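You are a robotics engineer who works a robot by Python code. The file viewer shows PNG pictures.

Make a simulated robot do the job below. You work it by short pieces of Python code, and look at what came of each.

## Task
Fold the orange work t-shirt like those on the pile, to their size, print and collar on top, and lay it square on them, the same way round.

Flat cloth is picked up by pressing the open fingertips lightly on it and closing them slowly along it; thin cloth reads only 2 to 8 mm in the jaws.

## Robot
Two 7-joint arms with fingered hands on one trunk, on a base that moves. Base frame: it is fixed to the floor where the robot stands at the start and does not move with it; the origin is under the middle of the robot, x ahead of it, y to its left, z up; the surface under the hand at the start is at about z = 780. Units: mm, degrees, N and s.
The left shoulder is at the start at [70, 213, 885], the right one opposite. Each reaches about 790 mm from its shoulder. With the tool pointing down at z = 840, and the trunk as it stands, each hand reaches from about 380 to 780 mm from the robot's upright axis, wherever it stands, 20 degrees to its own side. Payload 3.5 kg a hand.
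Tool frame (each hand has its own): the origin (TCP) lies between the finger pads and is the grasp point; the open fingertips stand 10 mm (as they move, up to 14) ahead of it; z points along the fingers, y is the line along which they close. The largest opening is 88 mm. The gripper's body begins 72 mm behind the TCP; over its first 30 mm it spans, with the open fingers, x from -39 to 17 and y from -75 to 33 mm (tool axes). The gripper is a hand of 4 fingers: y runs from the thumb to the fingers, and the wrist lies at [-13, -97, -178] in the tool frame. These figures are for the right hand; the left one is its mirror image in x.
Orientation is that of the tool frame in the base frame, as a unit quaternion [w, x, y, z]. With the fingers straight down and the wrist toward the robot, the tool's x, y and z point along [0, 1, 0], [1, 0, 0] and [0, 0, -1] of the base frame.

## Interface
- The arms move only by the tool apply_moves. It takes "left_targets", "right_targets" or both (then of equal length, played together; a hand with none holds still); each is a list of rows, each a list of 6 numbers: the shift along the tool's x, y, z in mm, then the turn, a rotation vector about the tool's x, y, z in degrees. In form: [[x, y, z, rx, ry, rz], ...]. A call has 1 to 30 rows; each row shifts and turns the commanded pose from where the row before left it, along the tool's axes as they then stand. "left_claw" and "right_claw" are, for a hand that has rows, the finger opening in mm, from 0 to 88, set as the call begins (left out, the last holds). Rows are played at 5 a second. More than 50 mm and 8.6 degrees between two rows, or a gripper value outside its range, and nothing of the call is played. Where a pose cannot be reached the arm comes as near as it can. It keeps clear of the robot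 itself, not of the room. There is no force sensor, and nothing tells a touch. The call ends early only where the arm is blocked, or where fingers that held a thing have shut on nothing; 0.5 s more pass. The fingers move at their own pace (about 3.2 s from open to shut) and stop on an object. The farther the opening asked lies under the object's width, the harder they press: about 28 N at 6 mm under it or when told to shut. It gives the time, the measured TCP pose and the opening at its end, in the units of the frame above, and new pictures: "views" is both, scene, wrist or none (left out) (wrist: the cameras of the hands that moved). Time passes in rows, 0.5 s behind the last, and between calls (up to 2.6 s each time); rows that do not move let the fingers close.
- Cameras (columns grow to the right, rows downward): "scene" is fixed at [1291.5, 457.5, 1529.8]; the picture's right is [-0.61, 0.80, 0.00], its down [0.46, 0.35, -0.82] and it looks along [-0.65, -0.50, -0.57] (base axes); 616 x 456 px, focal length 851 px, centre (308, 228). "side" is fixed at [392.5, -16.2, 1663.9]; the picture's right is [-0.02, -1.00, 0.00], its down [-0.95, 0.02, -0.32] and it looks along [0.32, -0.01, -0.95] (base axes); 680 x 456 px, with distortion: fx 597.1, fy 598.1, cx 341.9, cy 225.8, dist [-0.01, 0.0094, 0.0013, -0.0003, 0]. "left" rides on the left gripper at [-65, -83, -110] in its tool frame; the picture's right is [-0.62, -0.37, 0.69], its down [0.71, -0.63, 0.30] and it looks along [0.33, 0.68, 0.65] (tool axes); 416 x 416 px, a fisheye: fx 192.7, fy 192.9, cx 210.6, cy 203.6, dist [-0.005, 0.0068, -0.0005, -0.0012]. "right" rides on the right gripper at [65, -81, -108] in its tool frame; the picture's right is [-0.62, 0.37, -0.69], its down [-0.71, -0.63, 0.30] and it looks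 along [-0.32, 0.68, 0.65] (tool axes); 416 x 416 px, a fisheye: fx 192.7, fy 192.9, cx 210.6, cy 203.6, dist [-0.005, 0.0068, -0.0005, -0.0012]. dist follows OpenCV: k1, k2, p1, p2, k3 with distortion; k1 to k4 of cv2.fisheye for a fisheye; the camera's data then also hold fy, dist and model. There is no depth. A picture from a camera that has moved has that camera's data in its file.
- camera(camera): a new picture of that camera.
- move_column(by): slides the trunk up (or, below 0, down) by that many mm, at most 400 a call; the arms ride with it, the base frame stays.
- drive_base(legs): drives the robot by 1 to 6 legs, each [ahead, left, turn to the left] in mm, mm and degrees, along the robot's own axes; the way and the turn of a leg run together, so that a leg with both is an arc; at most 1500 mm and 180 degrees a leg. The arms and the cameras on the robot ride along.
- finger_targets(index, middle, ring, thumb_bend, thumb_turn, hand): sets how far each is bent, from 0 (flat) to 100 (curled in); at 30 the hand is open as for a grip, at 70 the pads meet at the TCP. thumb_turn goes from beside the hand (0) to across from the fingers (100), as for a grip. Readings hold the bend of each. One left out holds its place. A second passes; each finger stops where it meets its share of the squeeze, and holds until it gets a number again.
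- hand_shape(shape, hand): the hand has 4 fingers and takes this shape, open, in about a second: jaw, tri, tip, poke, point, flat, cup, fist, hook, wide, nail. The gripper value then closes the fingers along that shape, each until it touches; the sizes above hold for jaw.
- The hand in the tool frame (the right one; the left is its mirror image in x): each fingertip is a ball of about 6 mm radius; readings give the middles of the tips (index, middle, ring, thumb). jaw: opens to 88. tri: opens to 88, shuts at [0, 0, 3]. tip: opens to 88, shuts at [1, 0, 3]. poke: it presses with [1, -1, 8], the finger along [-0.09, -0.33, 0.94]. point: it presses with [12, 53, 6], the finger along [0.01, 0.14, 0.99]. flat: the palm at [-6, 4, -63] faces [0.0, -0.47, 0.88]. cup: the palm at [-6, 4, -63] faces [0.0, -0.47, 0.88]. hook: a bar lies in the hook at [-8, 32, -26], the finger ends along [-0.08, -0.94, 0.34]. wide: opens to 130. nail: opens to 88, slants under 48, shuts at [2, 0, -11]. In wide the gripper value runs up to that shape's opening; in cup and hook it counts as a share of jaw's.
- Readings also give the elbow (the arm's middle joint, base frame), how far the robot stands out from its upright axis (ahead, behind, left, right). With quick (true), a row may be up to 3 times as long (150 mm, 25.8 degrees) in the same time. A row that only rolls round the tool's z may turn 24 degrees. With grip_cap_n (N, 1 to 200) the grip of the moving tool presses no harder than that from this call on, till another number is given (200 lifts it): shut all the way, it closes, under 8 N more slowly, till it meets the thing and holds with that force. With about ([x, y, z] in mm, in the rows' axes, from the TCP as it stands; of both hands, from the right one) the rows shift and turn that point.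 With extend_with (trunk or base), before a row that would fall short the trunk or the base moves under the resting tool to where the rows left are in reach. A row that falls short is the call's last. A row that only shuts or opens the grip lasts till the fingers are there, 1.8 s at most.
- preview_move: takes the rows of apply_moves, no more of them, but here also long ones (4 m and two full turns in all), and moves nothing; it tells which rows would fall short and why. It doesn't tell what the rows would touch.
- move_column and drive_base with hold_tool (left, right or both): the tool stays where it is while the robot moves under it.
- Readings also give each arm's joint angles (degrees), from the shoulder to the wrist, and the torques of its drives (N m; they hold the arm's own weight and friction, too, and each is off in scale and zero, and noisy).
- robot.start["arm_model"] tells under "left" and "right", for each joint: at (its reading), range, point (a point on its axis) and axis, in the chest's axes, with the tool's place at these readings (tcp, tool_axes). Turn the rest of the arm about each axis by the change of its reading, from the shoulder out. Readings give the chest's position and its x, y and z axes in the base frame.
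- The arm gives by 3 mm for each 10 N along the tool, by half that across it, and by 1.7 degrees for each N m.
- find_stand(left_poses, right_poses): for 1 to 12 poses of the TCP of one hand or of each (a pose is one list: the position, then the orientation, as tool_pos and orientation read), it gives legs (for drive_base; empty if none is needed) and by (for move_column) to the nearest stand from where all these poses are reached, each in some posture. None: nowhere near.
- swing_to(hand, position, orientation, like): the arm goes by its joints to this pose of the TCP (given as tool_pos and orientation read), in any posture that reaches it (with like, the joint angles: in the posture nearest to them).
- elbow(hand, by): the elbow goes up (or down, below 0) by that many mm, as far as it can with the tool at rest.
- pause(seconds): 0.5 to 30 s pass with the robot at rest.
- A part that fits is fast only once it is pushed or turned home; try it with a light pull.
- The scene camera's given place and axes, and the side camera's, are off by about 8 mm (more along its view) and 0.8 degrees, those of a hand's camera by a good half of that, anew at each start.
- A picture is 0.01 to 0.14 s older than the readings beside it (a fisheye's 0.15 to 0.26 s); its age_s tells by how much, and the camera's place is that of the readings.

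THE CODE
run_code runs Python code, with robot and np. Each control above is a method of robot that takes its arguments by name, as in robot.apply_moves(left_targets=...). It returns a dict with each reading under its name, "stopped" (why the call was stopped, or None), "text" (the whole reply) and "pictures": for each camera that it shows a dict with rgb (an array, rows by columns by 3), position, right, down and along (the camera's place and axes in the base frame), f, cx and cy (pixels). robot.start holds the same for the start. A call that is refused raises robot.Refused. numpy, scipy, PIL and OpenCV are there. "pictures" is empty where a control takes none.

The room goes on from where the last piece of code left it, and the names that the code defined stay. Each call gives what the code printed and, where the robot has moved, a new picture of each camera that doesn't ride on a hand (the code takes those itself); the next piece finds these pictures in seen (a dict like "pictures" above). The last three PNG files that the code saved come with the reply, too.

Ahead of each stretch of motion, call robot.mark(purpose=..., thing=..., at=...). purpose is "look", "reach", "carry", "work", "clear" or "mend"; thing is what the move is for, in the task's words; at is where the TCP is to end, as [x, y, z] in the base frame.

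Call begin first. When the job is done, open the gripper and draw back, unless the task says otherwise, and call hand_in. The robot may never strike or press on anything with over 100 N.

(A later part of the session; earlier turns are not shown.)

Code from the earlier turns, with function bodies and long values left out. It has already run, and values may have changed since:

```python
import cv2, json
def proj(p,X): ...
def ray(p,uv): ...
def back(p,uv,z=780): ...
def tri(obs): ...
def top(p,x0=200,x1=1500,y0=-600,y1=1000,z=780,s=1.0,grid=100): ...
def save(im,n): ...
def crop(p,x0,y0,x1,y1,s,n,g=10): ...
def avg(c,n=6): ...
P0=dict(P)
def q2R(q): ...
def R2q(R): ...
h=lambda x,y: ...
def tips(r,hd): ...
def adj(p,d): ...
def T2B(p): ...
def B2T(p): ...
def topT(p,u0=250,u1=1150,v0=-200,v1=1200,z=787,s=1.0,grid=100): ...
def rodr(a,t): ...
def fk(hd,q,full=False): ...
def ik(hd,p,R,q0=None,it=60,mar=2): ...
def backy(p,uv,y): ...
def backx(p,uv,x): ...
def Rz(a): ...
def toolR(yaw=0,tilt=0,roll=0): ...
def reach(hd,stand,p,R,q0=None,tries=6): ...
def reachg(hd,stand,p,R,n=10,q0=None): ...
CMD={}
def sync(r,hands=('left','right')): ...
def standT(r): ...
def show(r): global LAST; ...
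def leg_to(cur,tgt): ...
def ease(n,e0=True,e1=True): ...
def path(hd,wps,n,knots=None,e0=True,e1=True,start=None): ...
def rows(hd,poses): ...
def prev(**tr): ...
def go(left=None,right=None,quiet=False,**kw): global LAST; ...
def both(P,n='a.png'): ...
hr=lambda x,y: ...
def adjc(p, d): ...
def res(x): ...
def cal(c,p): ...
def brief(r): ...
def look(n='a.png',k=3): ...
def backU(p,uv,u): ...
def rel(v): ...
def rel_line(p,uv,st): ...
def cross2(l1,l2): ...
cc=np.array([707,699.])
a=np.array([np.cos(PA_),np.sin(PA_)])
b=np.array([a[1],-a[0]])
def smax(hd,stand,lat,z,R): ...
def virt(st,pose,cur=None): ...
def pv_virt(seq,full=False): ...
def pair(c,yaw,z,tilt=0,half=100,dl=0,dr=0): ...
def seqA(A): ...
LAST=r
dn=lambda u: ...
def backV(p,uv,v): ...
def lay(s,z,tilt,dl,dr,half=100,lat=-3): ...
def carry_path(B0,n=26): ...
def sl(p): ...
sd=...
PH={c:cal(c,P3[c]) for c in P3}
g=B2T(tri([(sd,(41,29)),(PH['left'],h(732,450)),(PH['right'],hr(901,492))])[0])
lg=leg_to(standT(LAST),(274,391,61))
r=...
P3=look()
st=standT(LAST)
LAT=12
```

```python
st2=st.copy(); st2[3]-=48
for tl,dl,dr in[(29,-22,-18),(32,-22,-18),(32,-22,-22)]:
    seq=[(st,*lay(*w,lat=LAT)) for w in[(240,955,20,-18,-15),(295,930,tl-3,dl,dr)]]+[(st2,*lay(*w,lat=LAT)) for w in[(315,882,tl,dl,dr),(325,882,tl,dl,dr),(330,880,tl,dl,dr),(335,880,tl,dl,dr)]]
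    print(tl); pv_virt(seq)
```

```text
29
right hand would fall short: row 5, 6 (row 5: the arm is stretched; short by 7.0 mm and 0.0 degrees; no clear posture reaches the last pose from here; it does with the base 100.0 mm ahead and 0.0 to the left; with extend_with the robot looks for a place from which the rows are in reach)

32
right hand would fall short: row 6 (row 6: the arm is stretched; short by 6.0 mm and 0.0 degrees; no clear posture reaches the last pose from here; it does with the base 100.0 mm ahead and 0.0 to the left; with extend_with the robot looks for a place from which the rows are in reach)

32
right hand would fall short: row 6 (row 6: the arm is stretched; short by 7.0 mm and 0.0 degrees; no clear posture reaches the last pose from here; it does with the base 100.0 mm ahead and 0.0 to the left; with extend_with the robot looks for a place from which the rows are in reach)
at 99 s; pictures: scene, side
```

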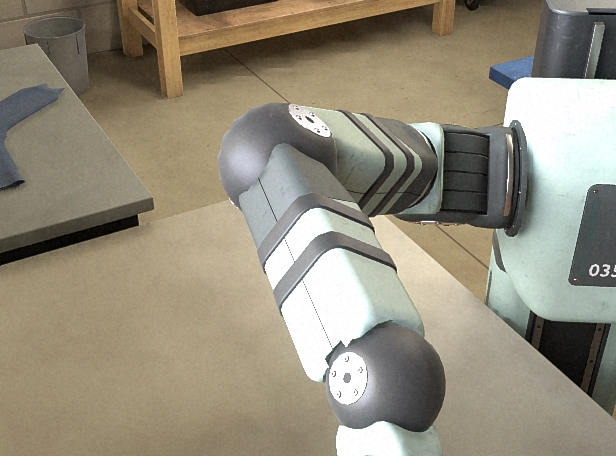

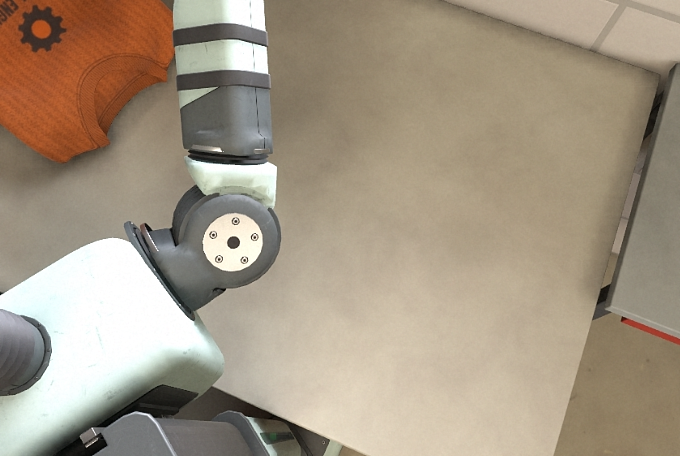

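```python
W=[lay(*w,lat=LAT) for w in[(240,952,20,-18,-15),(297,928,27,-21,-18)]]
L=path('left',[w[0] for w in W],11); Rr=path('right',[w[1] for w in W],11)
pv=prev(left=L,right=Rr)
if 'every row is in reach' in pv['text']:
    r=go(L,Rr); print(r['left_fingertips'],r['right_fingertips']); P3=look()
    sd=cal('side',avg('side',3)); crop(sd,0,0,240,200,5,'b.png')
```

```text
left_targets 11 max step 16.3 2.0
right_targets 11 max step 16.3 2.0
every row is in reach
left fingertips at the last pose, as now bent (base frame): [[1038.0, 636.0, 924.0], [1033.0, 650.0, 924.0], [1026.0, 662.0, 928.0], [1019.0, 642.0, 919.0]]
right fingertips at the last pose, as now bent (base frame): [[1194.0, 525.0, 925.0], [1202.0, 514.0, 924.0], [1211.0, 501.0, 927.0], [1185.0, 516.0, 918.0]]
t 102.4 stopped None stand [277.  393.8  57.2 179.6]
  left [ 683.9 1008.8  927. ] err [-0.4  0.9 -1. ] [ 0.2  0.1 -0.1] open 0.0 bend [72.0, 71.0, 70.0, 61.0, 100.0] 
     q [114.8, -13.2, 33.2, 55.6, 33.1, 11.0, -7.1] tq [16.43, 3.24, 1.16, -4.92, -0.11, 0.67, 0.01]
  right [879.6 965.7 927.8] err [-0.1  0.4 -0.2] [ 0.4 -0.  -0. ] open 0.0 bend [72.0, 72.0, 72.0, 59.0, 99.0] 
     q [103.6, 14.9, 47.7, 42.5, 17.8, 3.4, -45.8] tq [18.69, 0.33, 2.23, -4.55, -0.98, 0.75, 0.07]
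[[-5.6, -2.7, 1.9], [9.6, 0.7, 3.8], [23.7, 2.7, 1.2], [9.3, -16.2, 1.6]] [[5.3, -1.7, 1.7], [-9.8, -1.8, 2.6], [-24.1, -1.4, 0.6], [3.4, -16.3, 2.6]]
at 102 s; pictures: scene, side, a.png, b.png
```

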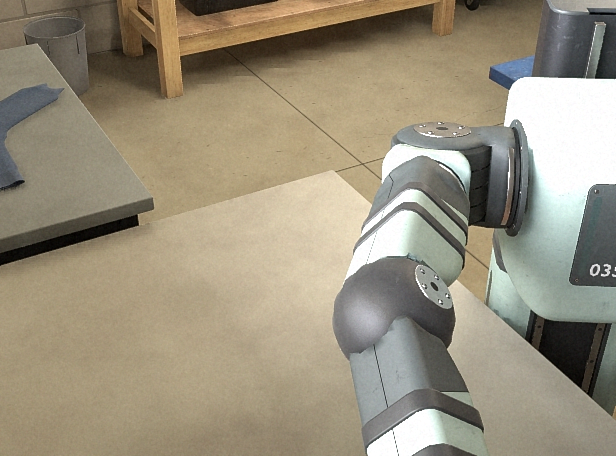

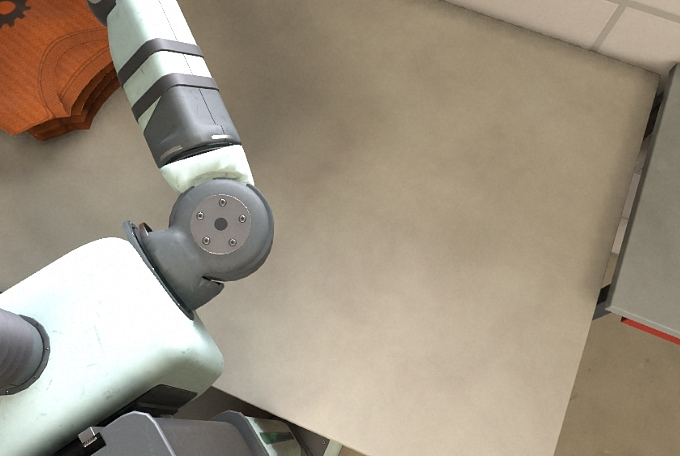

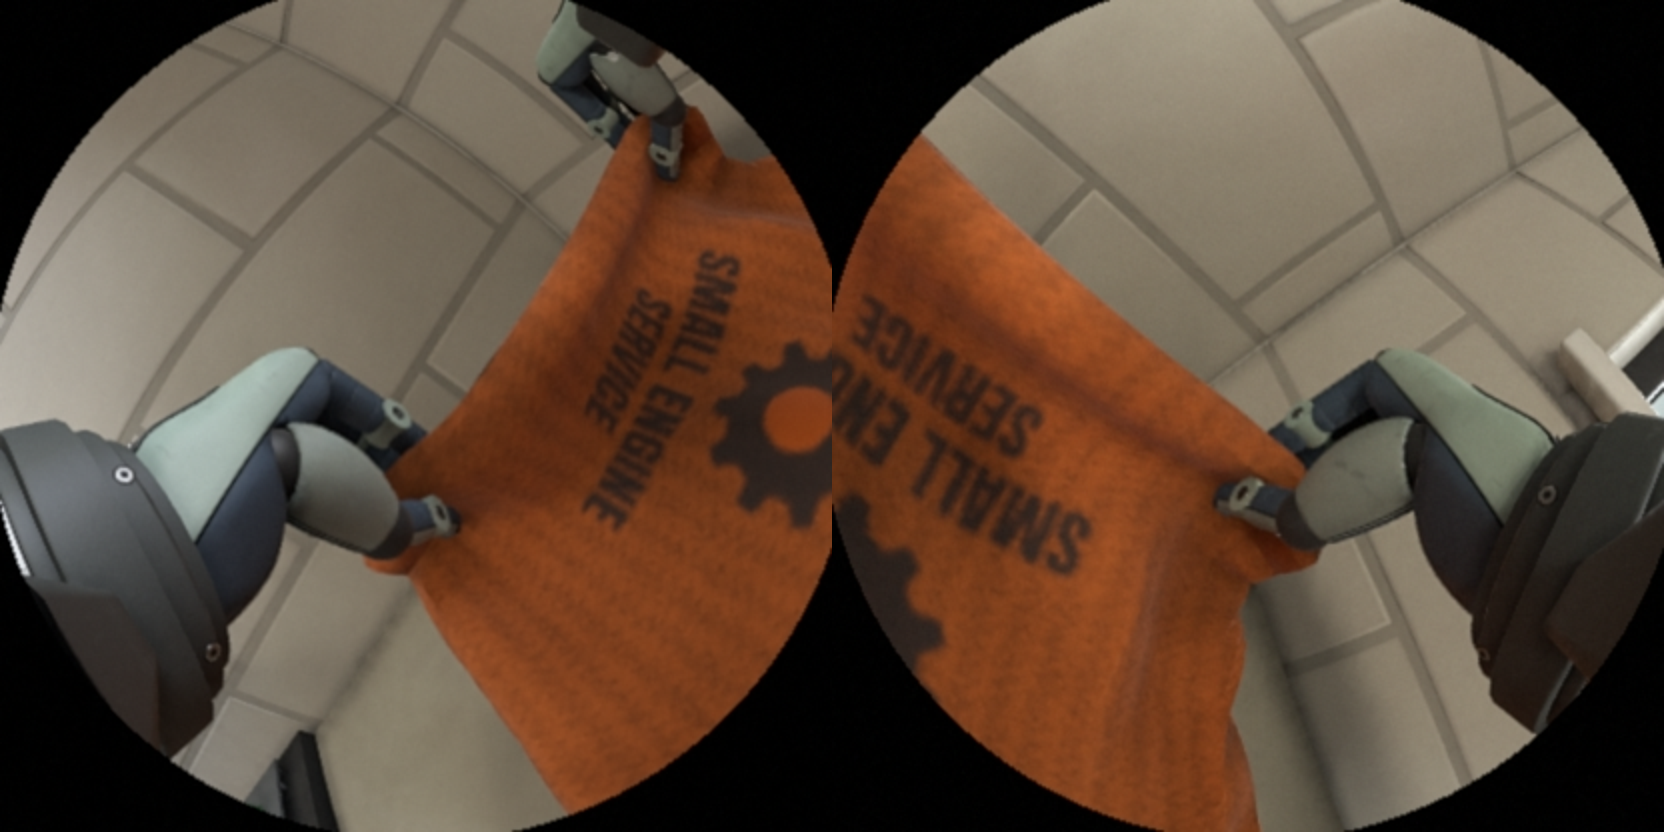

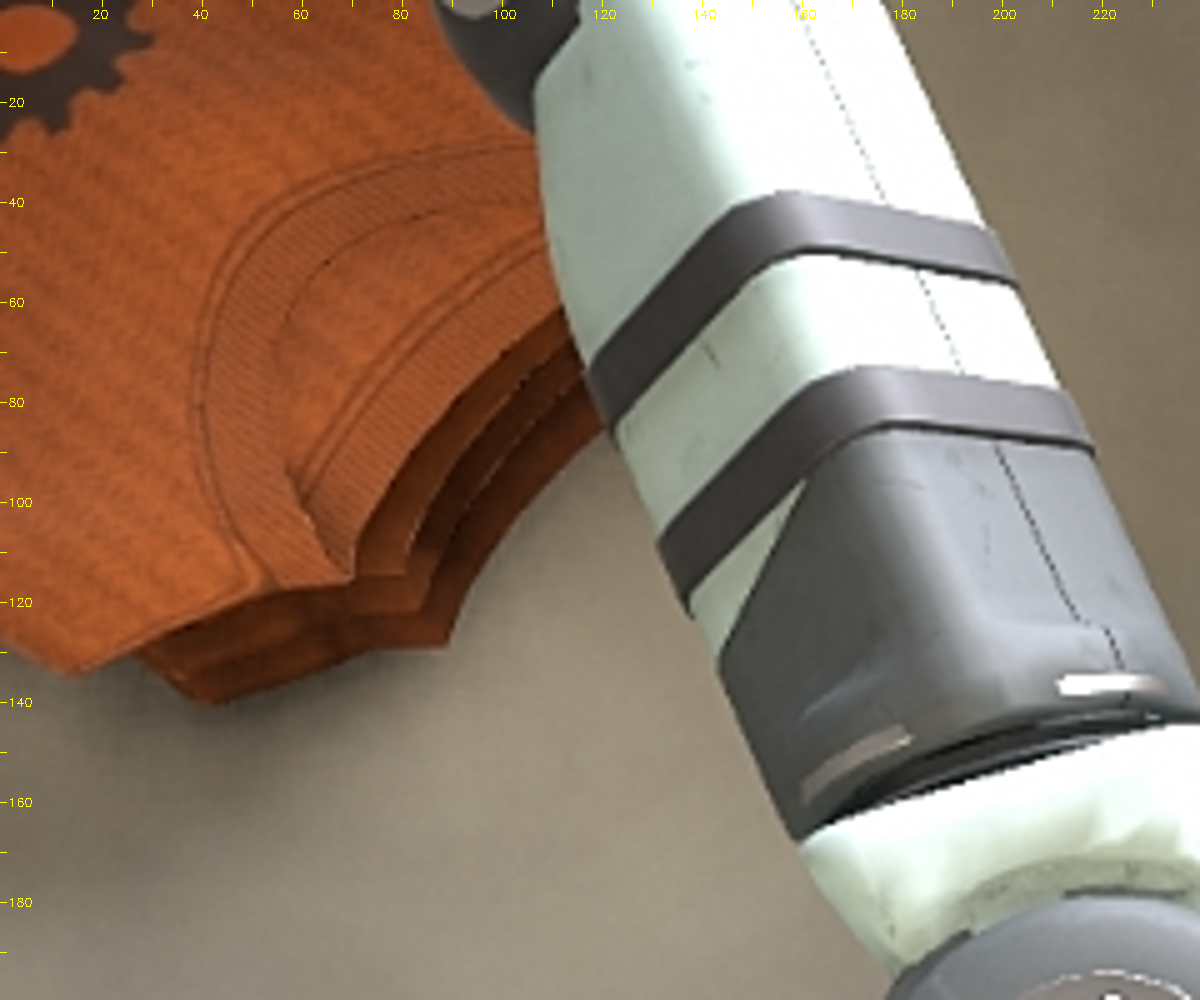

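```python
PH={c:cal(c,P3[c]) for c in P3}
g,rs=tri([(sd,(5,7.5)),(PH['left'],h(797,419))]); g=B2T(g); print('gear',g.round(),sl(g),rs)
for z in(840,850,860): print(z,'collar tip',sl(B2T(back(sd,[(69,116)],z))),'neck back',sl(B2T(back(sd,[(92,77)],z))),'near shoulder',sl(B2T(back(sd,[(14,135),(0,128)],z))),'far side R cam',sl(B2T(back(PH['right'],[hr(1232,715),hr(1258,825)],z))).tolist(),'near side L cam',sl(B2T(back(PH['left'],[h(568,810),h(520,735)],z))).tolist())
s0=cal('side',P0['side'])
print('pile: tip',sl(B2T(back(s0,[(81,114.5),(141,50.5)],825))),'neck',sl(B2T(back(s0,[(103,78)],825))),'shoulder',sl(B2T(back(s0,[(31,127),(0,107),(145,7)],825))),'low',sl(B2T(back(s0,[(41,140),(89,129),(148,67),(154,26)],790))))
```

```text
gear [751. 906. 857.] [212.  -1.] [array([ 0. , -0.4]), array([0.2, 1. ])]
840 collar tip [[ -1. -86.]] neck back [[ 18. -13.]] near shoulder [[  46. -159.]
 [  72. -162.]] far side R cam [[217.0, 187.0], [149.0, 190.0]] near side L cam [[200.0, -166.0], [246.0, -167.0]]
850 collar tip [[ -8. -87.]] neck back [[ 10. -16.]] near shoulder [[  38. -159.]
 [  64. -163.]] far side R cam [[215.0, 175.0], [152.0, 178.0]] near side L cam [[197.0, -160.0], [240.0, -161.0]]
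860 collar tip [[-16. -89.]] neck back [[  2. -18.]] near shoulder [[  30. -160.]
 [  56. -164.]] far side R cam [[214.0, 162.0], [155.0, 165.0]] near side L cam [[195.0, -154.0], [234.0, -155.0]]
pile: tip [[ -4. -71.]
 [ -3.  74.]] neck [[13. -1.]] shoulder [[  46. -132.]
 [ 112. -135.]
 [  50.  144.]] low [[  43. -136.]
 [  -7.  -77.]
 [  -9.   68.]
 [  38.  137.]]
at 102 s; pictures: none, as the robot has not moved
```

```python
W=[lay(*w,lat=LAT) for w in[(310,908,28,-22,-18),(318,882,29,-22,-18)]]
L=path('left',[w[0] for w in W],7); Rr=path('right',[w[1] for w in W],7)
pv=prev(left=L,right=Rr)
if 'every row is in reach' in pv['text']:
    r=go(L,Rr); print(r['left_fingertips'],r['right_fingertips']); P3=look()
    sd=cal('side',avg('side',3)); crop(sd,0,0,240,200,5,'b.png')
```

```text
left_targets 7 max step 9.2 0.5
right_targets 7 max step 9.2 0.4
every row is in reach
left fingertips at the last pose, as now bent (base frame): [[1051.0, 653.0, 878.0], [1046.0, 667.0, 878.0], [1039.0, 679.0, 882.0], [1033.0, 658.0, 872.0]]
right fingertips at the last pose, as now bent (base frame): [[1207.0, 542.0, 879.0], [1215.0, 531.0, 878.0], [1223.0, 518.0, 881.0], [1198.0, 533.0, 872.0]]
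t 104.5 stopped None stand [277.  393.8  57.2 178.5]
  left [ 688.1 1029.4  881.4] err [-0.7  1.  -0.6] [ 0.1  0.  -0. ] open 0.0 bend [72.0, 71.0, 70.0, 61.0, 100.0] 
     q [106.1, -13.7, 29.2, 48.2, 27.6, 13.8, -9.2] tq [16.73, 1.51, 1.38, -4.72, -0.14, 0.64, 0.02]
  right [885.1 989.2 881.6] err [ 0.9  3.3 -0.4] [-0.1  0.2 -0.1] open 0.0 bend [72.0, 72.0, 72.0, 59.0, 99.0] 
     q [88.2, 2.2, 41.1, 10.9, 11.0, -8.7, -41.8] tq [19.73, 0.68, 0.48, -5.3, -0.91, 0.79, 0.03]
[[-5.6, -2.7, 1.9], [9.6, 0.7, 3.8], [23.7, 2.7, 1.2], [9.3, -16.2, 1.6]] [[5.3, -1.7, 1.7], [-9.8, -1.8, 2.6], [-24.1, -1.4, 0.6], [3.0, -14.5, 2.5]]
at 105 s; pictures: scene, side, a.png, b.png
```

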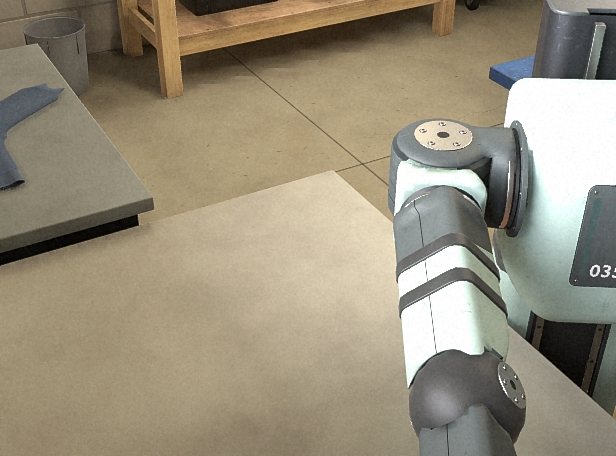

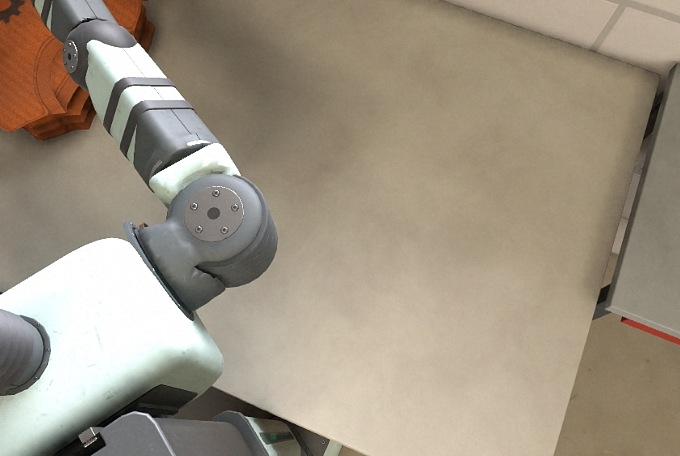

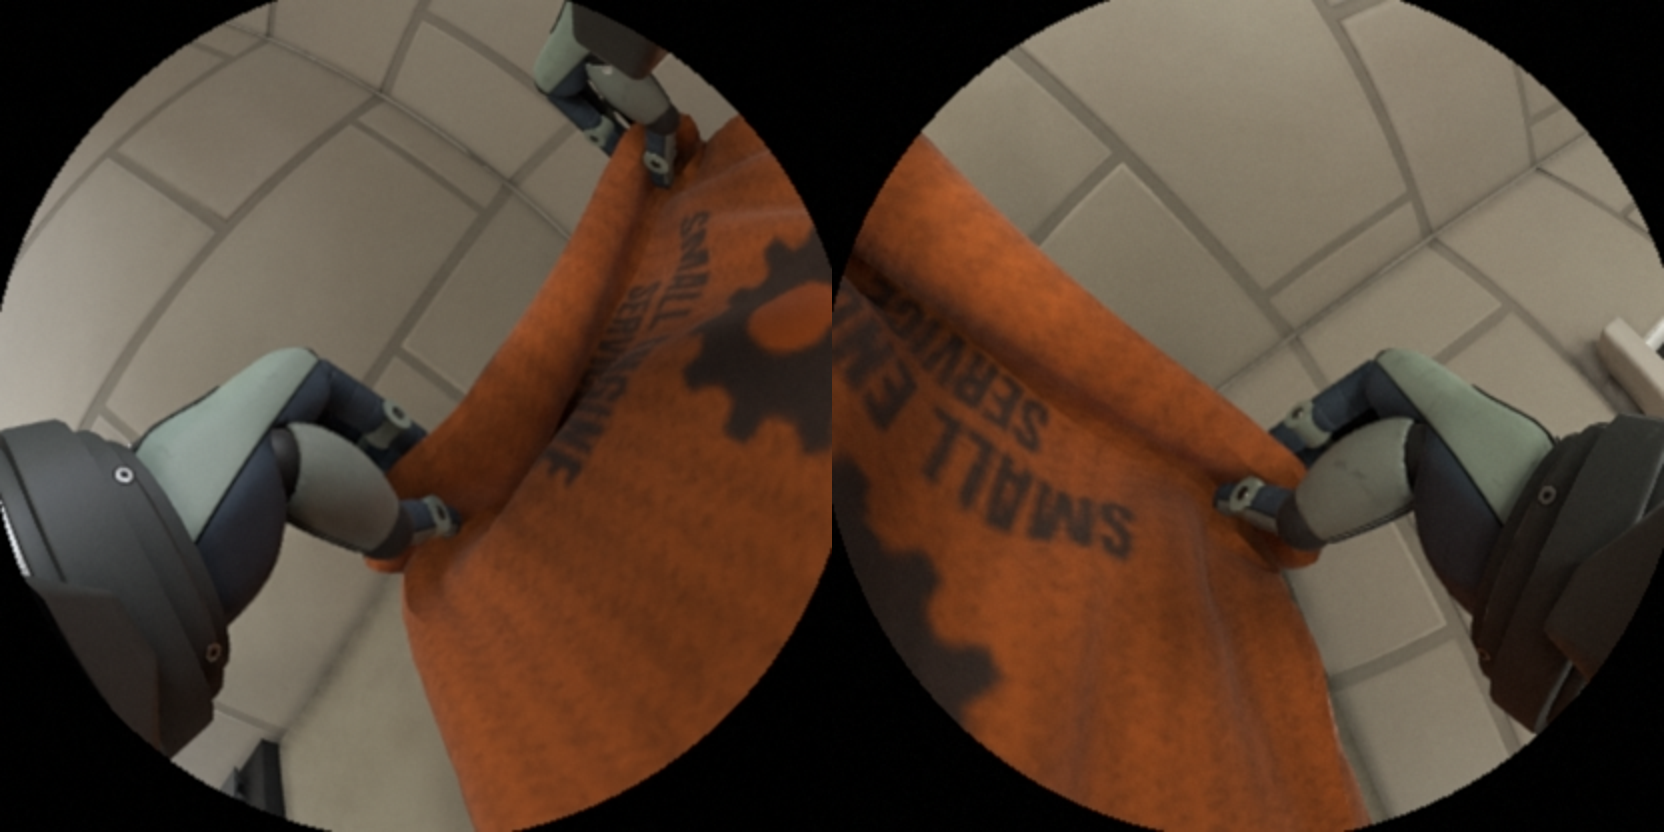

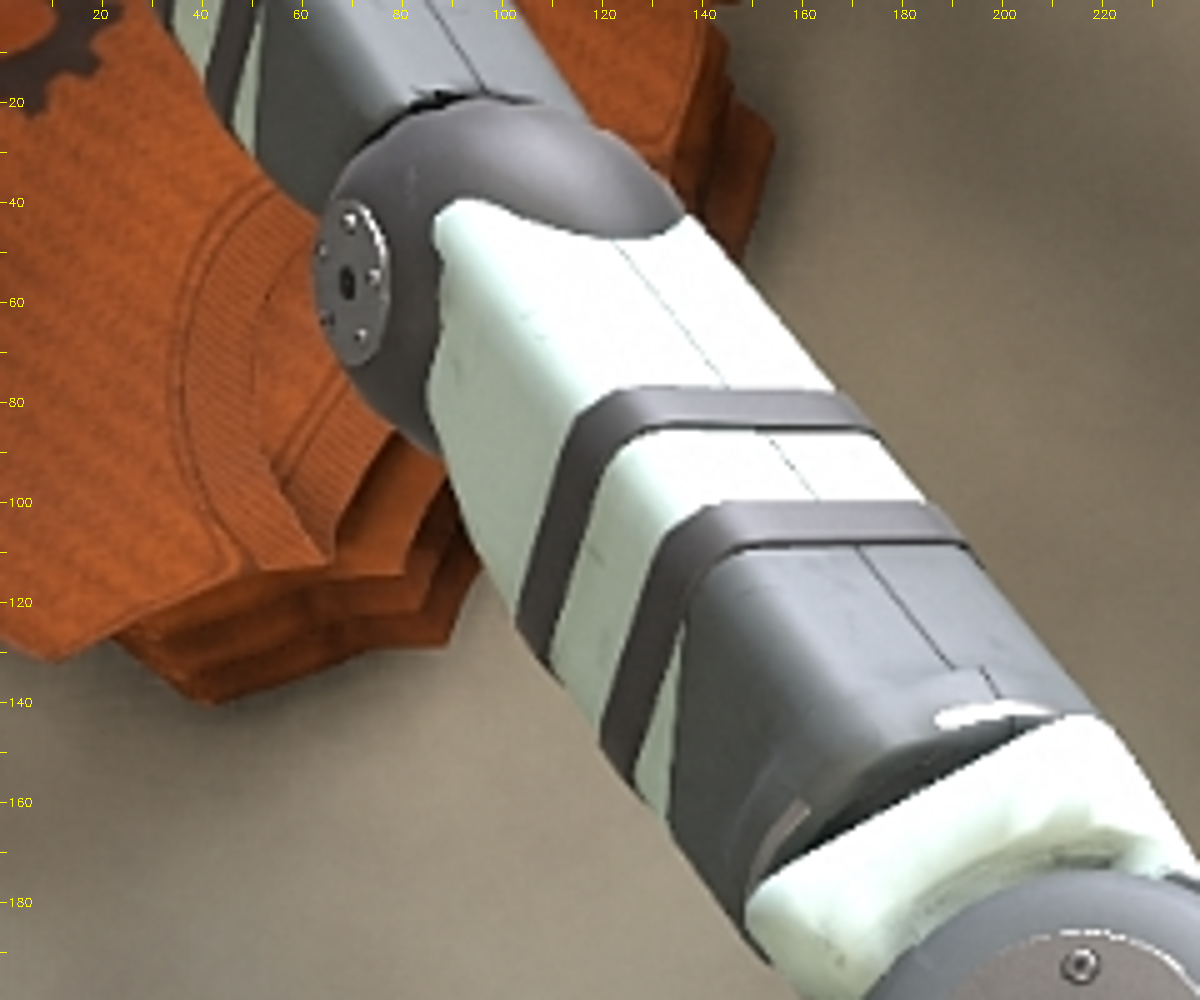

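```python
robot.mark(purpose='clear',thing='folded orange work t-shirt on the pile',at=T2B(lay(270,1030,5,-22,-18,lat=LAT)[0][0]).tolist())
W=[lay(*w,lat=LAT) for w in[(318,882,29,-22,-18),(318,883,29,-22,-18),(318,885,29,-22,-18),(318,888,29,-22,-18),(318,893,29,-22,-18),(318,901,29,-22,-18),(318,913,29,-22,-18),(317,928,29,-22,-18),(315,946,28,-22,-18),(309,966,26,-22,-18),(298,987,22,-22,-18),(283,1008,17,-21,-17),(266,1027,12,-20,-16),(250,1042,8,-20,-16),(240,1050,5,-20,-16)]]
L=[w[0] for w in W]; Rr=[w[1] for w in W]
pv=prev(left=L,right=Rr)
if 'every row is in reach' in pv['text']:
    r=go(L,Rr,left_claw=66,right_claw=66); P3=look()
    sd=cal('side',avg('side',3)); crop(sd,0,0,240,200,5,'b.png')
```

```text
left_targets 15 max step 25.8 5.1
right_targets 15 max step 25.8 5.1
left hand would fall short: row 15 (row 15: joint 3, 4 at its end (1 is at the shoulder); short by 6.0 mm and 2.0 degrees; the last pose is in reach with the trunk moved by 50.0 mm; with extend_with the robot looks for a place from which the rows are in reach)
left fingertips at the last pose, as now bent (base frame): [[1004.0, 590.0, 1047.0], [998.0, 604.0, 1045.0], [992.0, 617.0, 1048.0], [985.0, 594.0, 1046.0]]
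right fingertips at the last pose, as now bent (base frame): [[1159.0, 478.0, 1047.0], [1168.0, 467.0, 1046.0], [1177.0, 456.0, 1050.0], [1150.0, 469.0, 1046.0]]
at 105 s; pictures: scene, side
```

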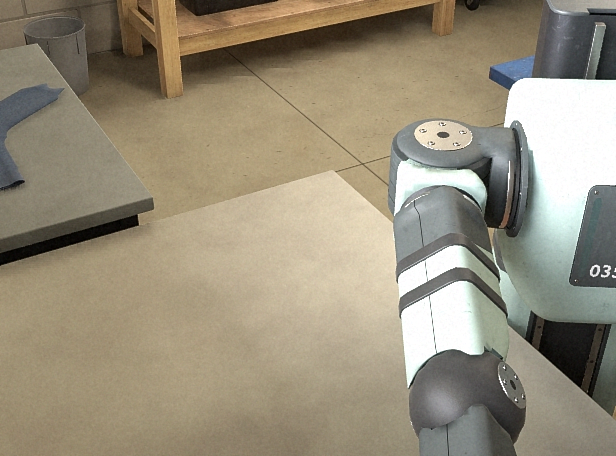

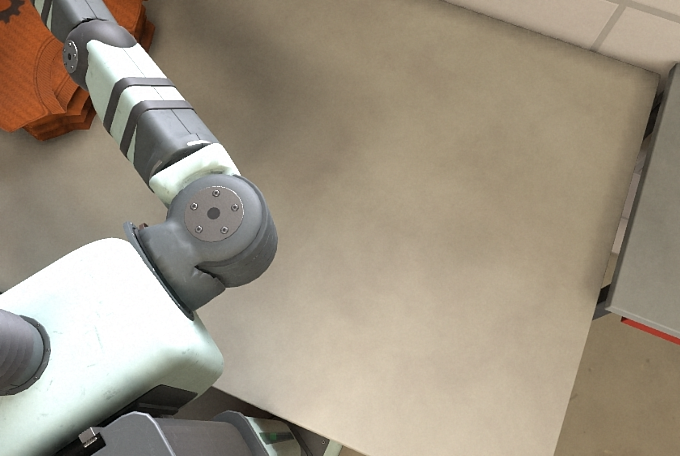

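```python
L=[w[0] for w in W[:10]]; Rr=[w[1] for w in W[:10]]
def at(s,l,z,yaw,t): return ((*(cc+a*s+b*l),z),toolR(yaw,t))
L+=path('left',[at(225,-135,1030,57,8)],7,start=L[-1],e0=False); Rr+=path('right',[at(215,140,1030,62,8)],7,start=Rr[-1],e0=False)
pv=prev(left=L,right=Rr)
if 'every row is in reach' in pv['text']:
    r=go(L,Rr,left_claw=66,right_claw=66); P3=look()
    sd=cal('side',avg('side',3)); crop(sd,0,0,240,200,5,'b.png')
```

```text
left_targets 17 max step 20.9 2.9
right_targets 17 max step 20.9 2.9
every row is in reach
left fingertips at the last pose, as now bent (base frame): [[957.0, 605.0, 1027.0], [952.0, 620.0, 1025.0], [946.0, 632.0, 1029.0], [938.0, 610.0, 1025.0]]
right fingertips at the last pose, as now bent (base frame): [[1167.0, 441.0, 1027.0], [1176.0, 430.0, 1026.0], [1185.0, 419.0, 1029.0], [1158.0, 432.0, 1025.0]]
t 109.4 stopped None stand [277.  393.8  57.2 179.1]
  left [ 622.3  948.1 1029.5] err [-0.7  0.5 -0.5] [-0.1 -0.2 -0.2] open 65.9 bend [40.0, 40.0, 40.0, 40.0, 99.0] 
     q [135.4, -7.4, 40.0, 65.4, 42.3, -18.8, -9.0] tq [14.01, 2.88, 1.55, -4.65, -0.18, 0.51, 0.02]
  right [ 889.7  879.5 1029.6] err [ 0.2  0.3 -0.4] [-0.1 -0.  -0.1] open 67.3 bend [40.0, 40.0, 40.0, 39.0, 99.0] 
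     q [122.3, 13.6, 29.9, 40.1, 28.2, -33.8, -39.7] tq [17.59, -1.15, 1.14, -5.21, -0.71, 0.52, 0.12]
at 109 s; pictures: scene, side, a.png, b.png
```

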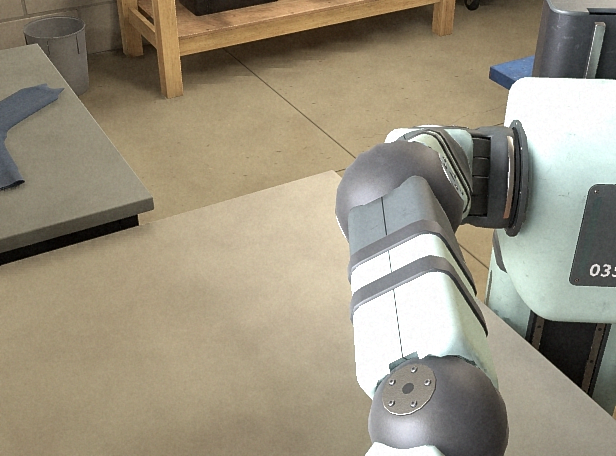

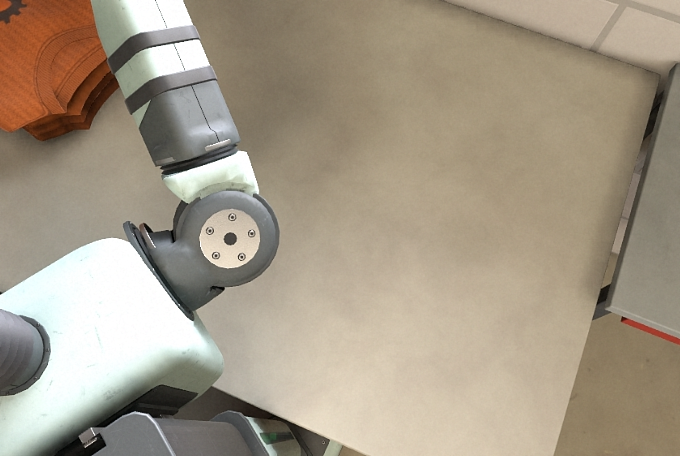

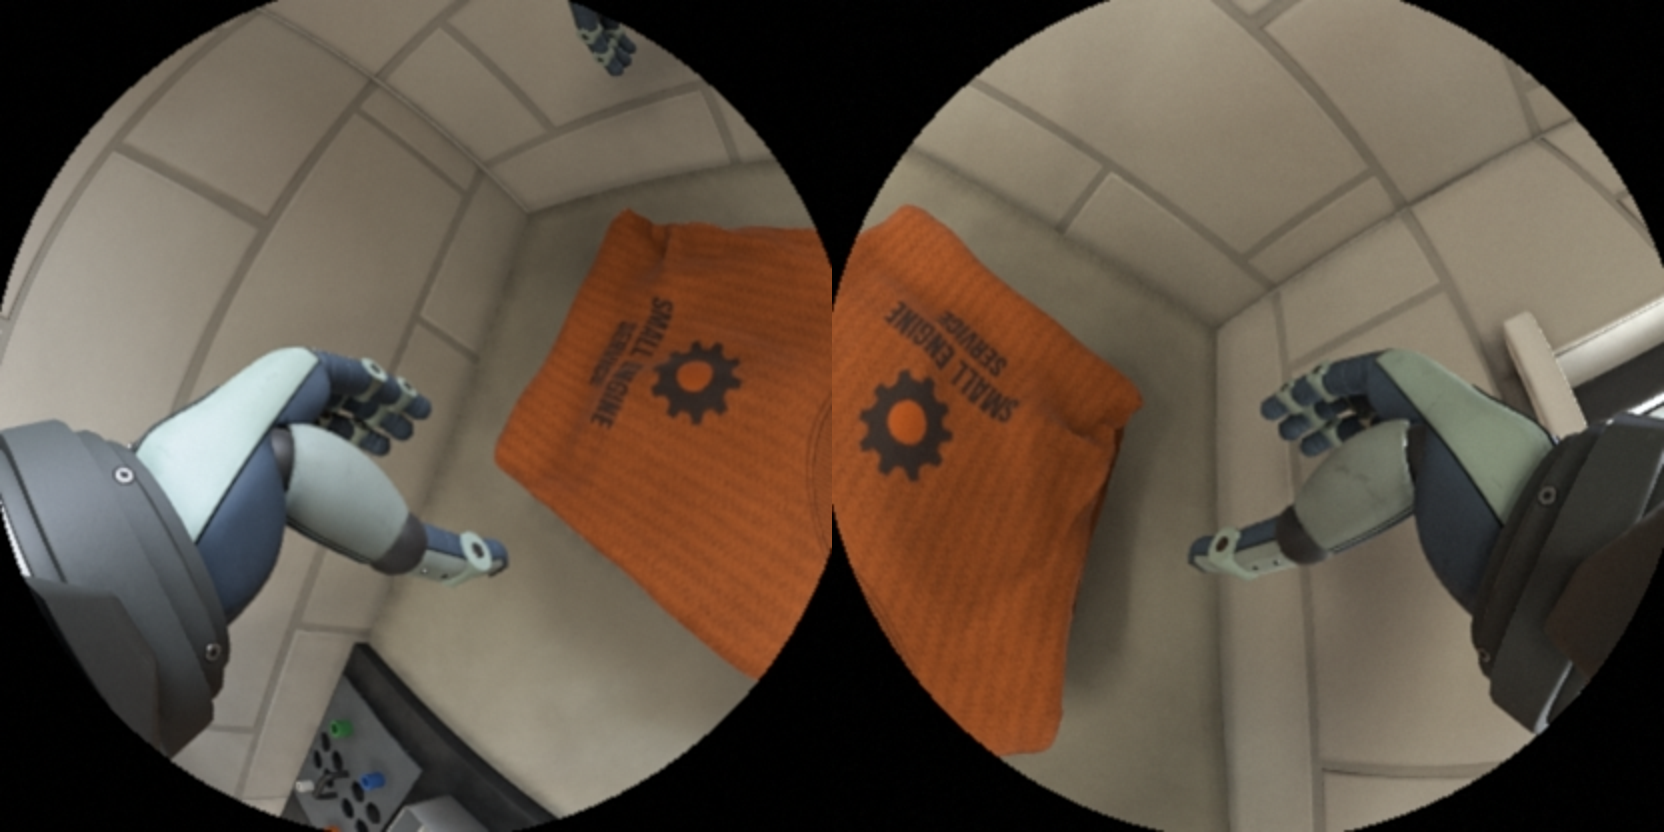

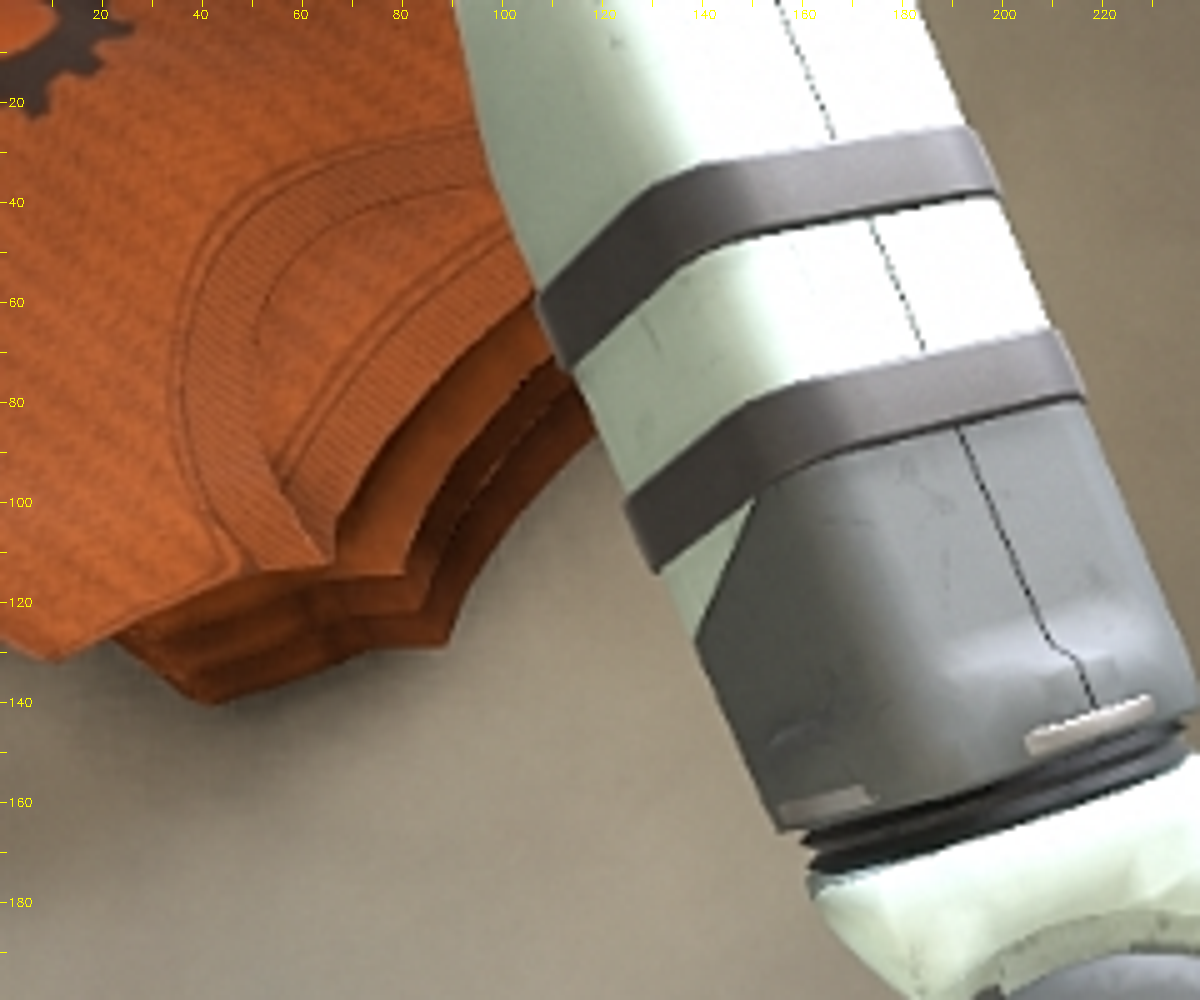

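```python
PF={c:cal(c,avg(c,8)) for c in('left','right','side')}
def T3(l,r_): 
    X,rs=tri([(PF['left'],l),(PF['right'],r_)]); X=B2T(X); return sl(X).tolist(),round(X[2]),[x.tolist() for x in rs]
print('gear',T3(h(695,378),hr(906,423)))
print('near fold corner',T3(h(496,460),hr(910,205)))
print('far fold corner',T3(h(628,209),hr(1142,402)))
print('S of SMALL',T3(h(660,305),hr(1008,412)),'E of ENGINE',T3(h(602,421),hr(897,313)))
def topS(p,z,s=1.7):
    ss=np.arange(420,-60,-1/s); ll=np.arange(-220,220,1/s); Ll,Ss=np.meshgrid(ll,ss)
    X=cc+Ss[...,None]*a+Ll[...,None]*b; uv=proj(p,T2B(np.concatenate([X,np.full(Ss.shape+(1,),z)],-1))).astype(np.float32)
    im=np.ascontiguousarray(cv2.remap(p['rgb'],uv[...,0],uv[...,1],cv2.INTER_CUBIC))
    pl=np.array([(-3,-71),(13,0),(-3,74),(48,144),(364,142),(364,-131),(46,-133)],float)
    cv2.polylines(im,[np.c_[(pl[:,1]+220)*s,(420-pl[:,0])*s].round().astype(np.int32)],True,(0,255,255),1)
    return im
save(np.hstack([topS(PF[c],858,1.3) for c in('left','right','side')]),'a.png')
crop(PF['left'],235,90,416,350,5,'b.png'); crop(PF['right'],0,90,180,390,4,'c.png')
```

```text
gear ([216.0, -4.0], 863, [[-1.3, -0.4], [-0.6, 1.5]])
near fold corner ([360.0, -133.0], 866, [[-2.2, -1.1], [-1.6, 2.3]])
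far fold corner ([324.0, 143.0], 891, [[-1.4, -0.5], [-0.9, 1.6]])
S of SMALL ([271.0, 55.0], 858, [[-0.4, -0.1], [-0.2, 0.4]]) E of ENGINE ([277.0, -61.0], 864, [[-1.5, -0.6], [-0.9, 1.7]])
at 109 s; pictures: a.png, b.png, c.png
```

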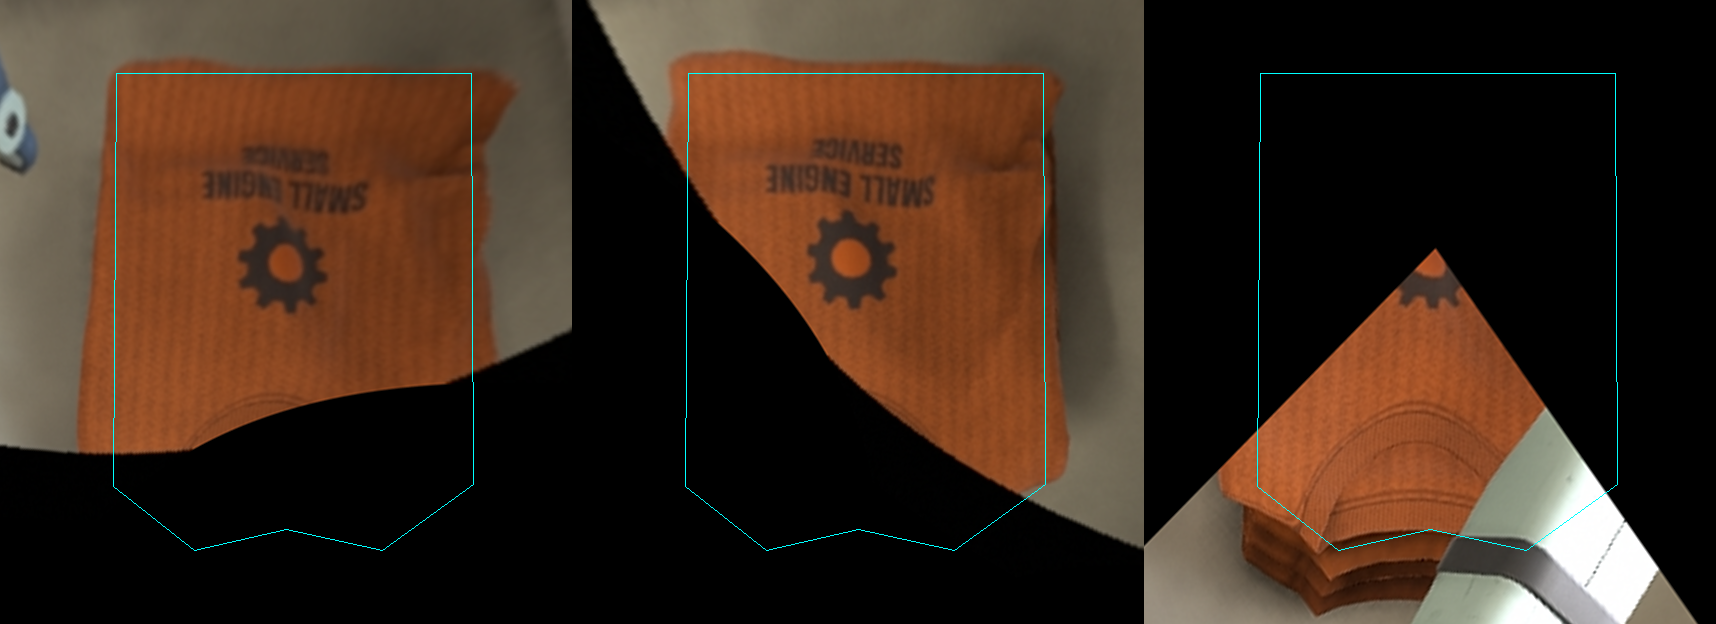

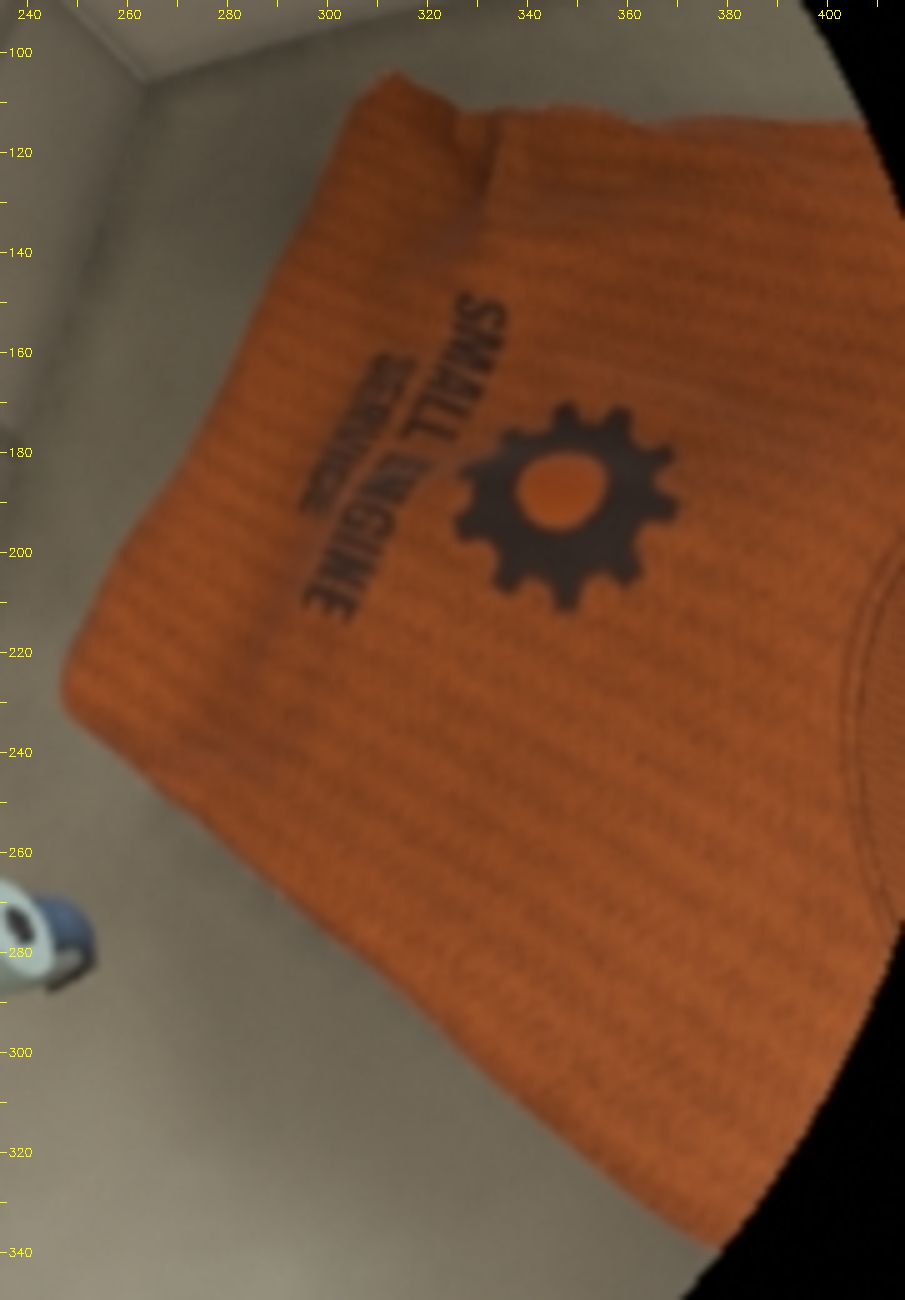

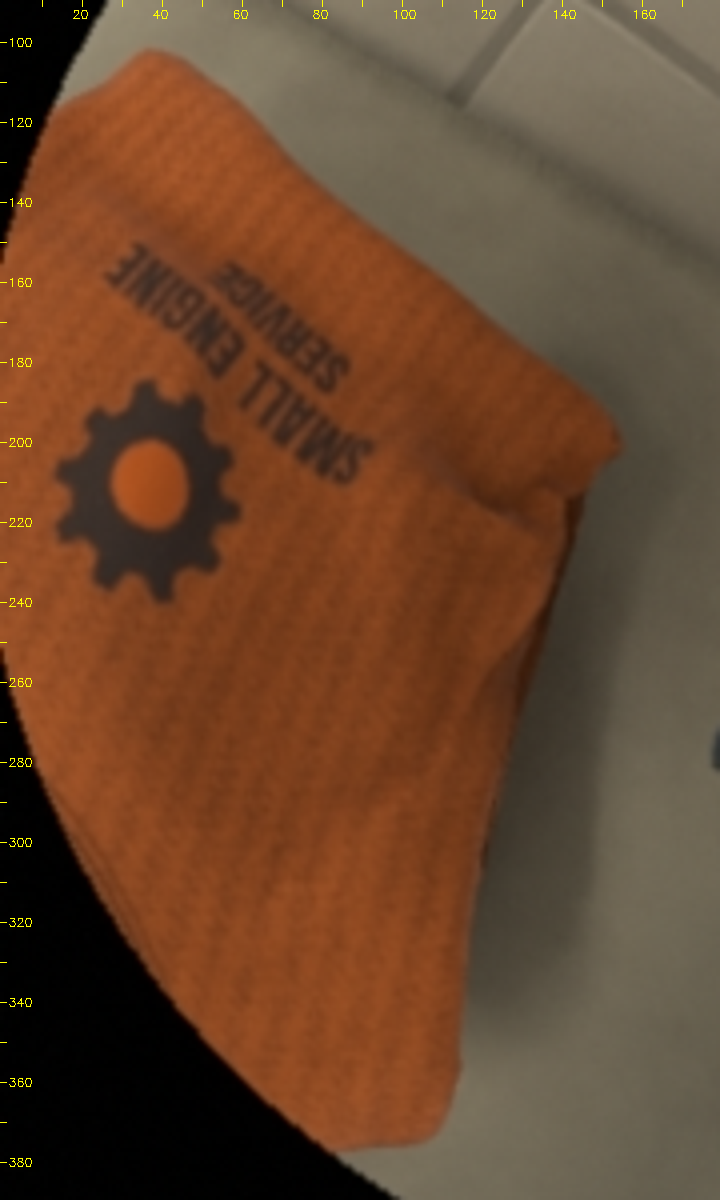

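```python
robot.mark(purpose='clear',thing='folded orange work t-shirt on the pile',at=T2B(at(50,-205,1060,55,3)[0]).tolist())
L=path('left',[at(50,-205,1060,55,3)],9); Rr=path('right',[at(40,205,1060,70,3)],9)
pv=prev(left=L,right=Rr)
if 'every row is in reach' in pv['text']:
    r=go(L,Rr); P3=look()
    PG={c:cal(c,avg(c,8)) for c in('left','right','side')}
    save(np.hstack([topS(PG[c],858,1.3) for c in('left','right','side')]),'b.png')
```

```text
left_targets 9 max step 26.9 0.8
right_targets 9 max step 26.7 1.3
every row is in reach
left fingertips at the last pose, as now bent (base frame): [[832.0, 527.0, 1058.0], [825.0, 539.0, 1058.0], [818.0, 552.0, 1061.0], [761.0, 491.0, 1054.0]]
right fingertips at the last pose, as now bent (base frame): [[1143.0, 290.0, 1058.0], [1153.0, 281.0, 1058.0], [1164.0, 272.0, 1062.0], [1092.0, 230.0, 1054.0]]
t 112.4 stopped None stand [277.  393.8  57.2 178.9]
  left [ 515.9  792.5 1059.3] err [-1.5  1.  -0.7] [-0.1 -0.2 -0.1] open 65.9 bend [40.0, 40.0, 40.0, 40.0, 99.0] 
     q [158.7, 7.3, 56.8, 108.8, 52.2, -17.8, 7.9] tq [8.35, 2.52, 2.42, -4.37, 0.05, 0.55, 0.03]
  right [ 915.   694.1 1059.4] err [-0.8 -0.3 -0.6] [ 0.1  0.1 -0. ] open 67.3 bend [40.0, 40.0, 40.0, 39.0, 99.0] 
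     q [149.7, 39.7, 24.1, 73.3, 35.7, -34.7, -59.6] tq [11.6, -7.17, 3.79, -4.82, -0.88, 0.21, 0.01]
at 112 s; pictures: scene, side, a.png, b.png
```

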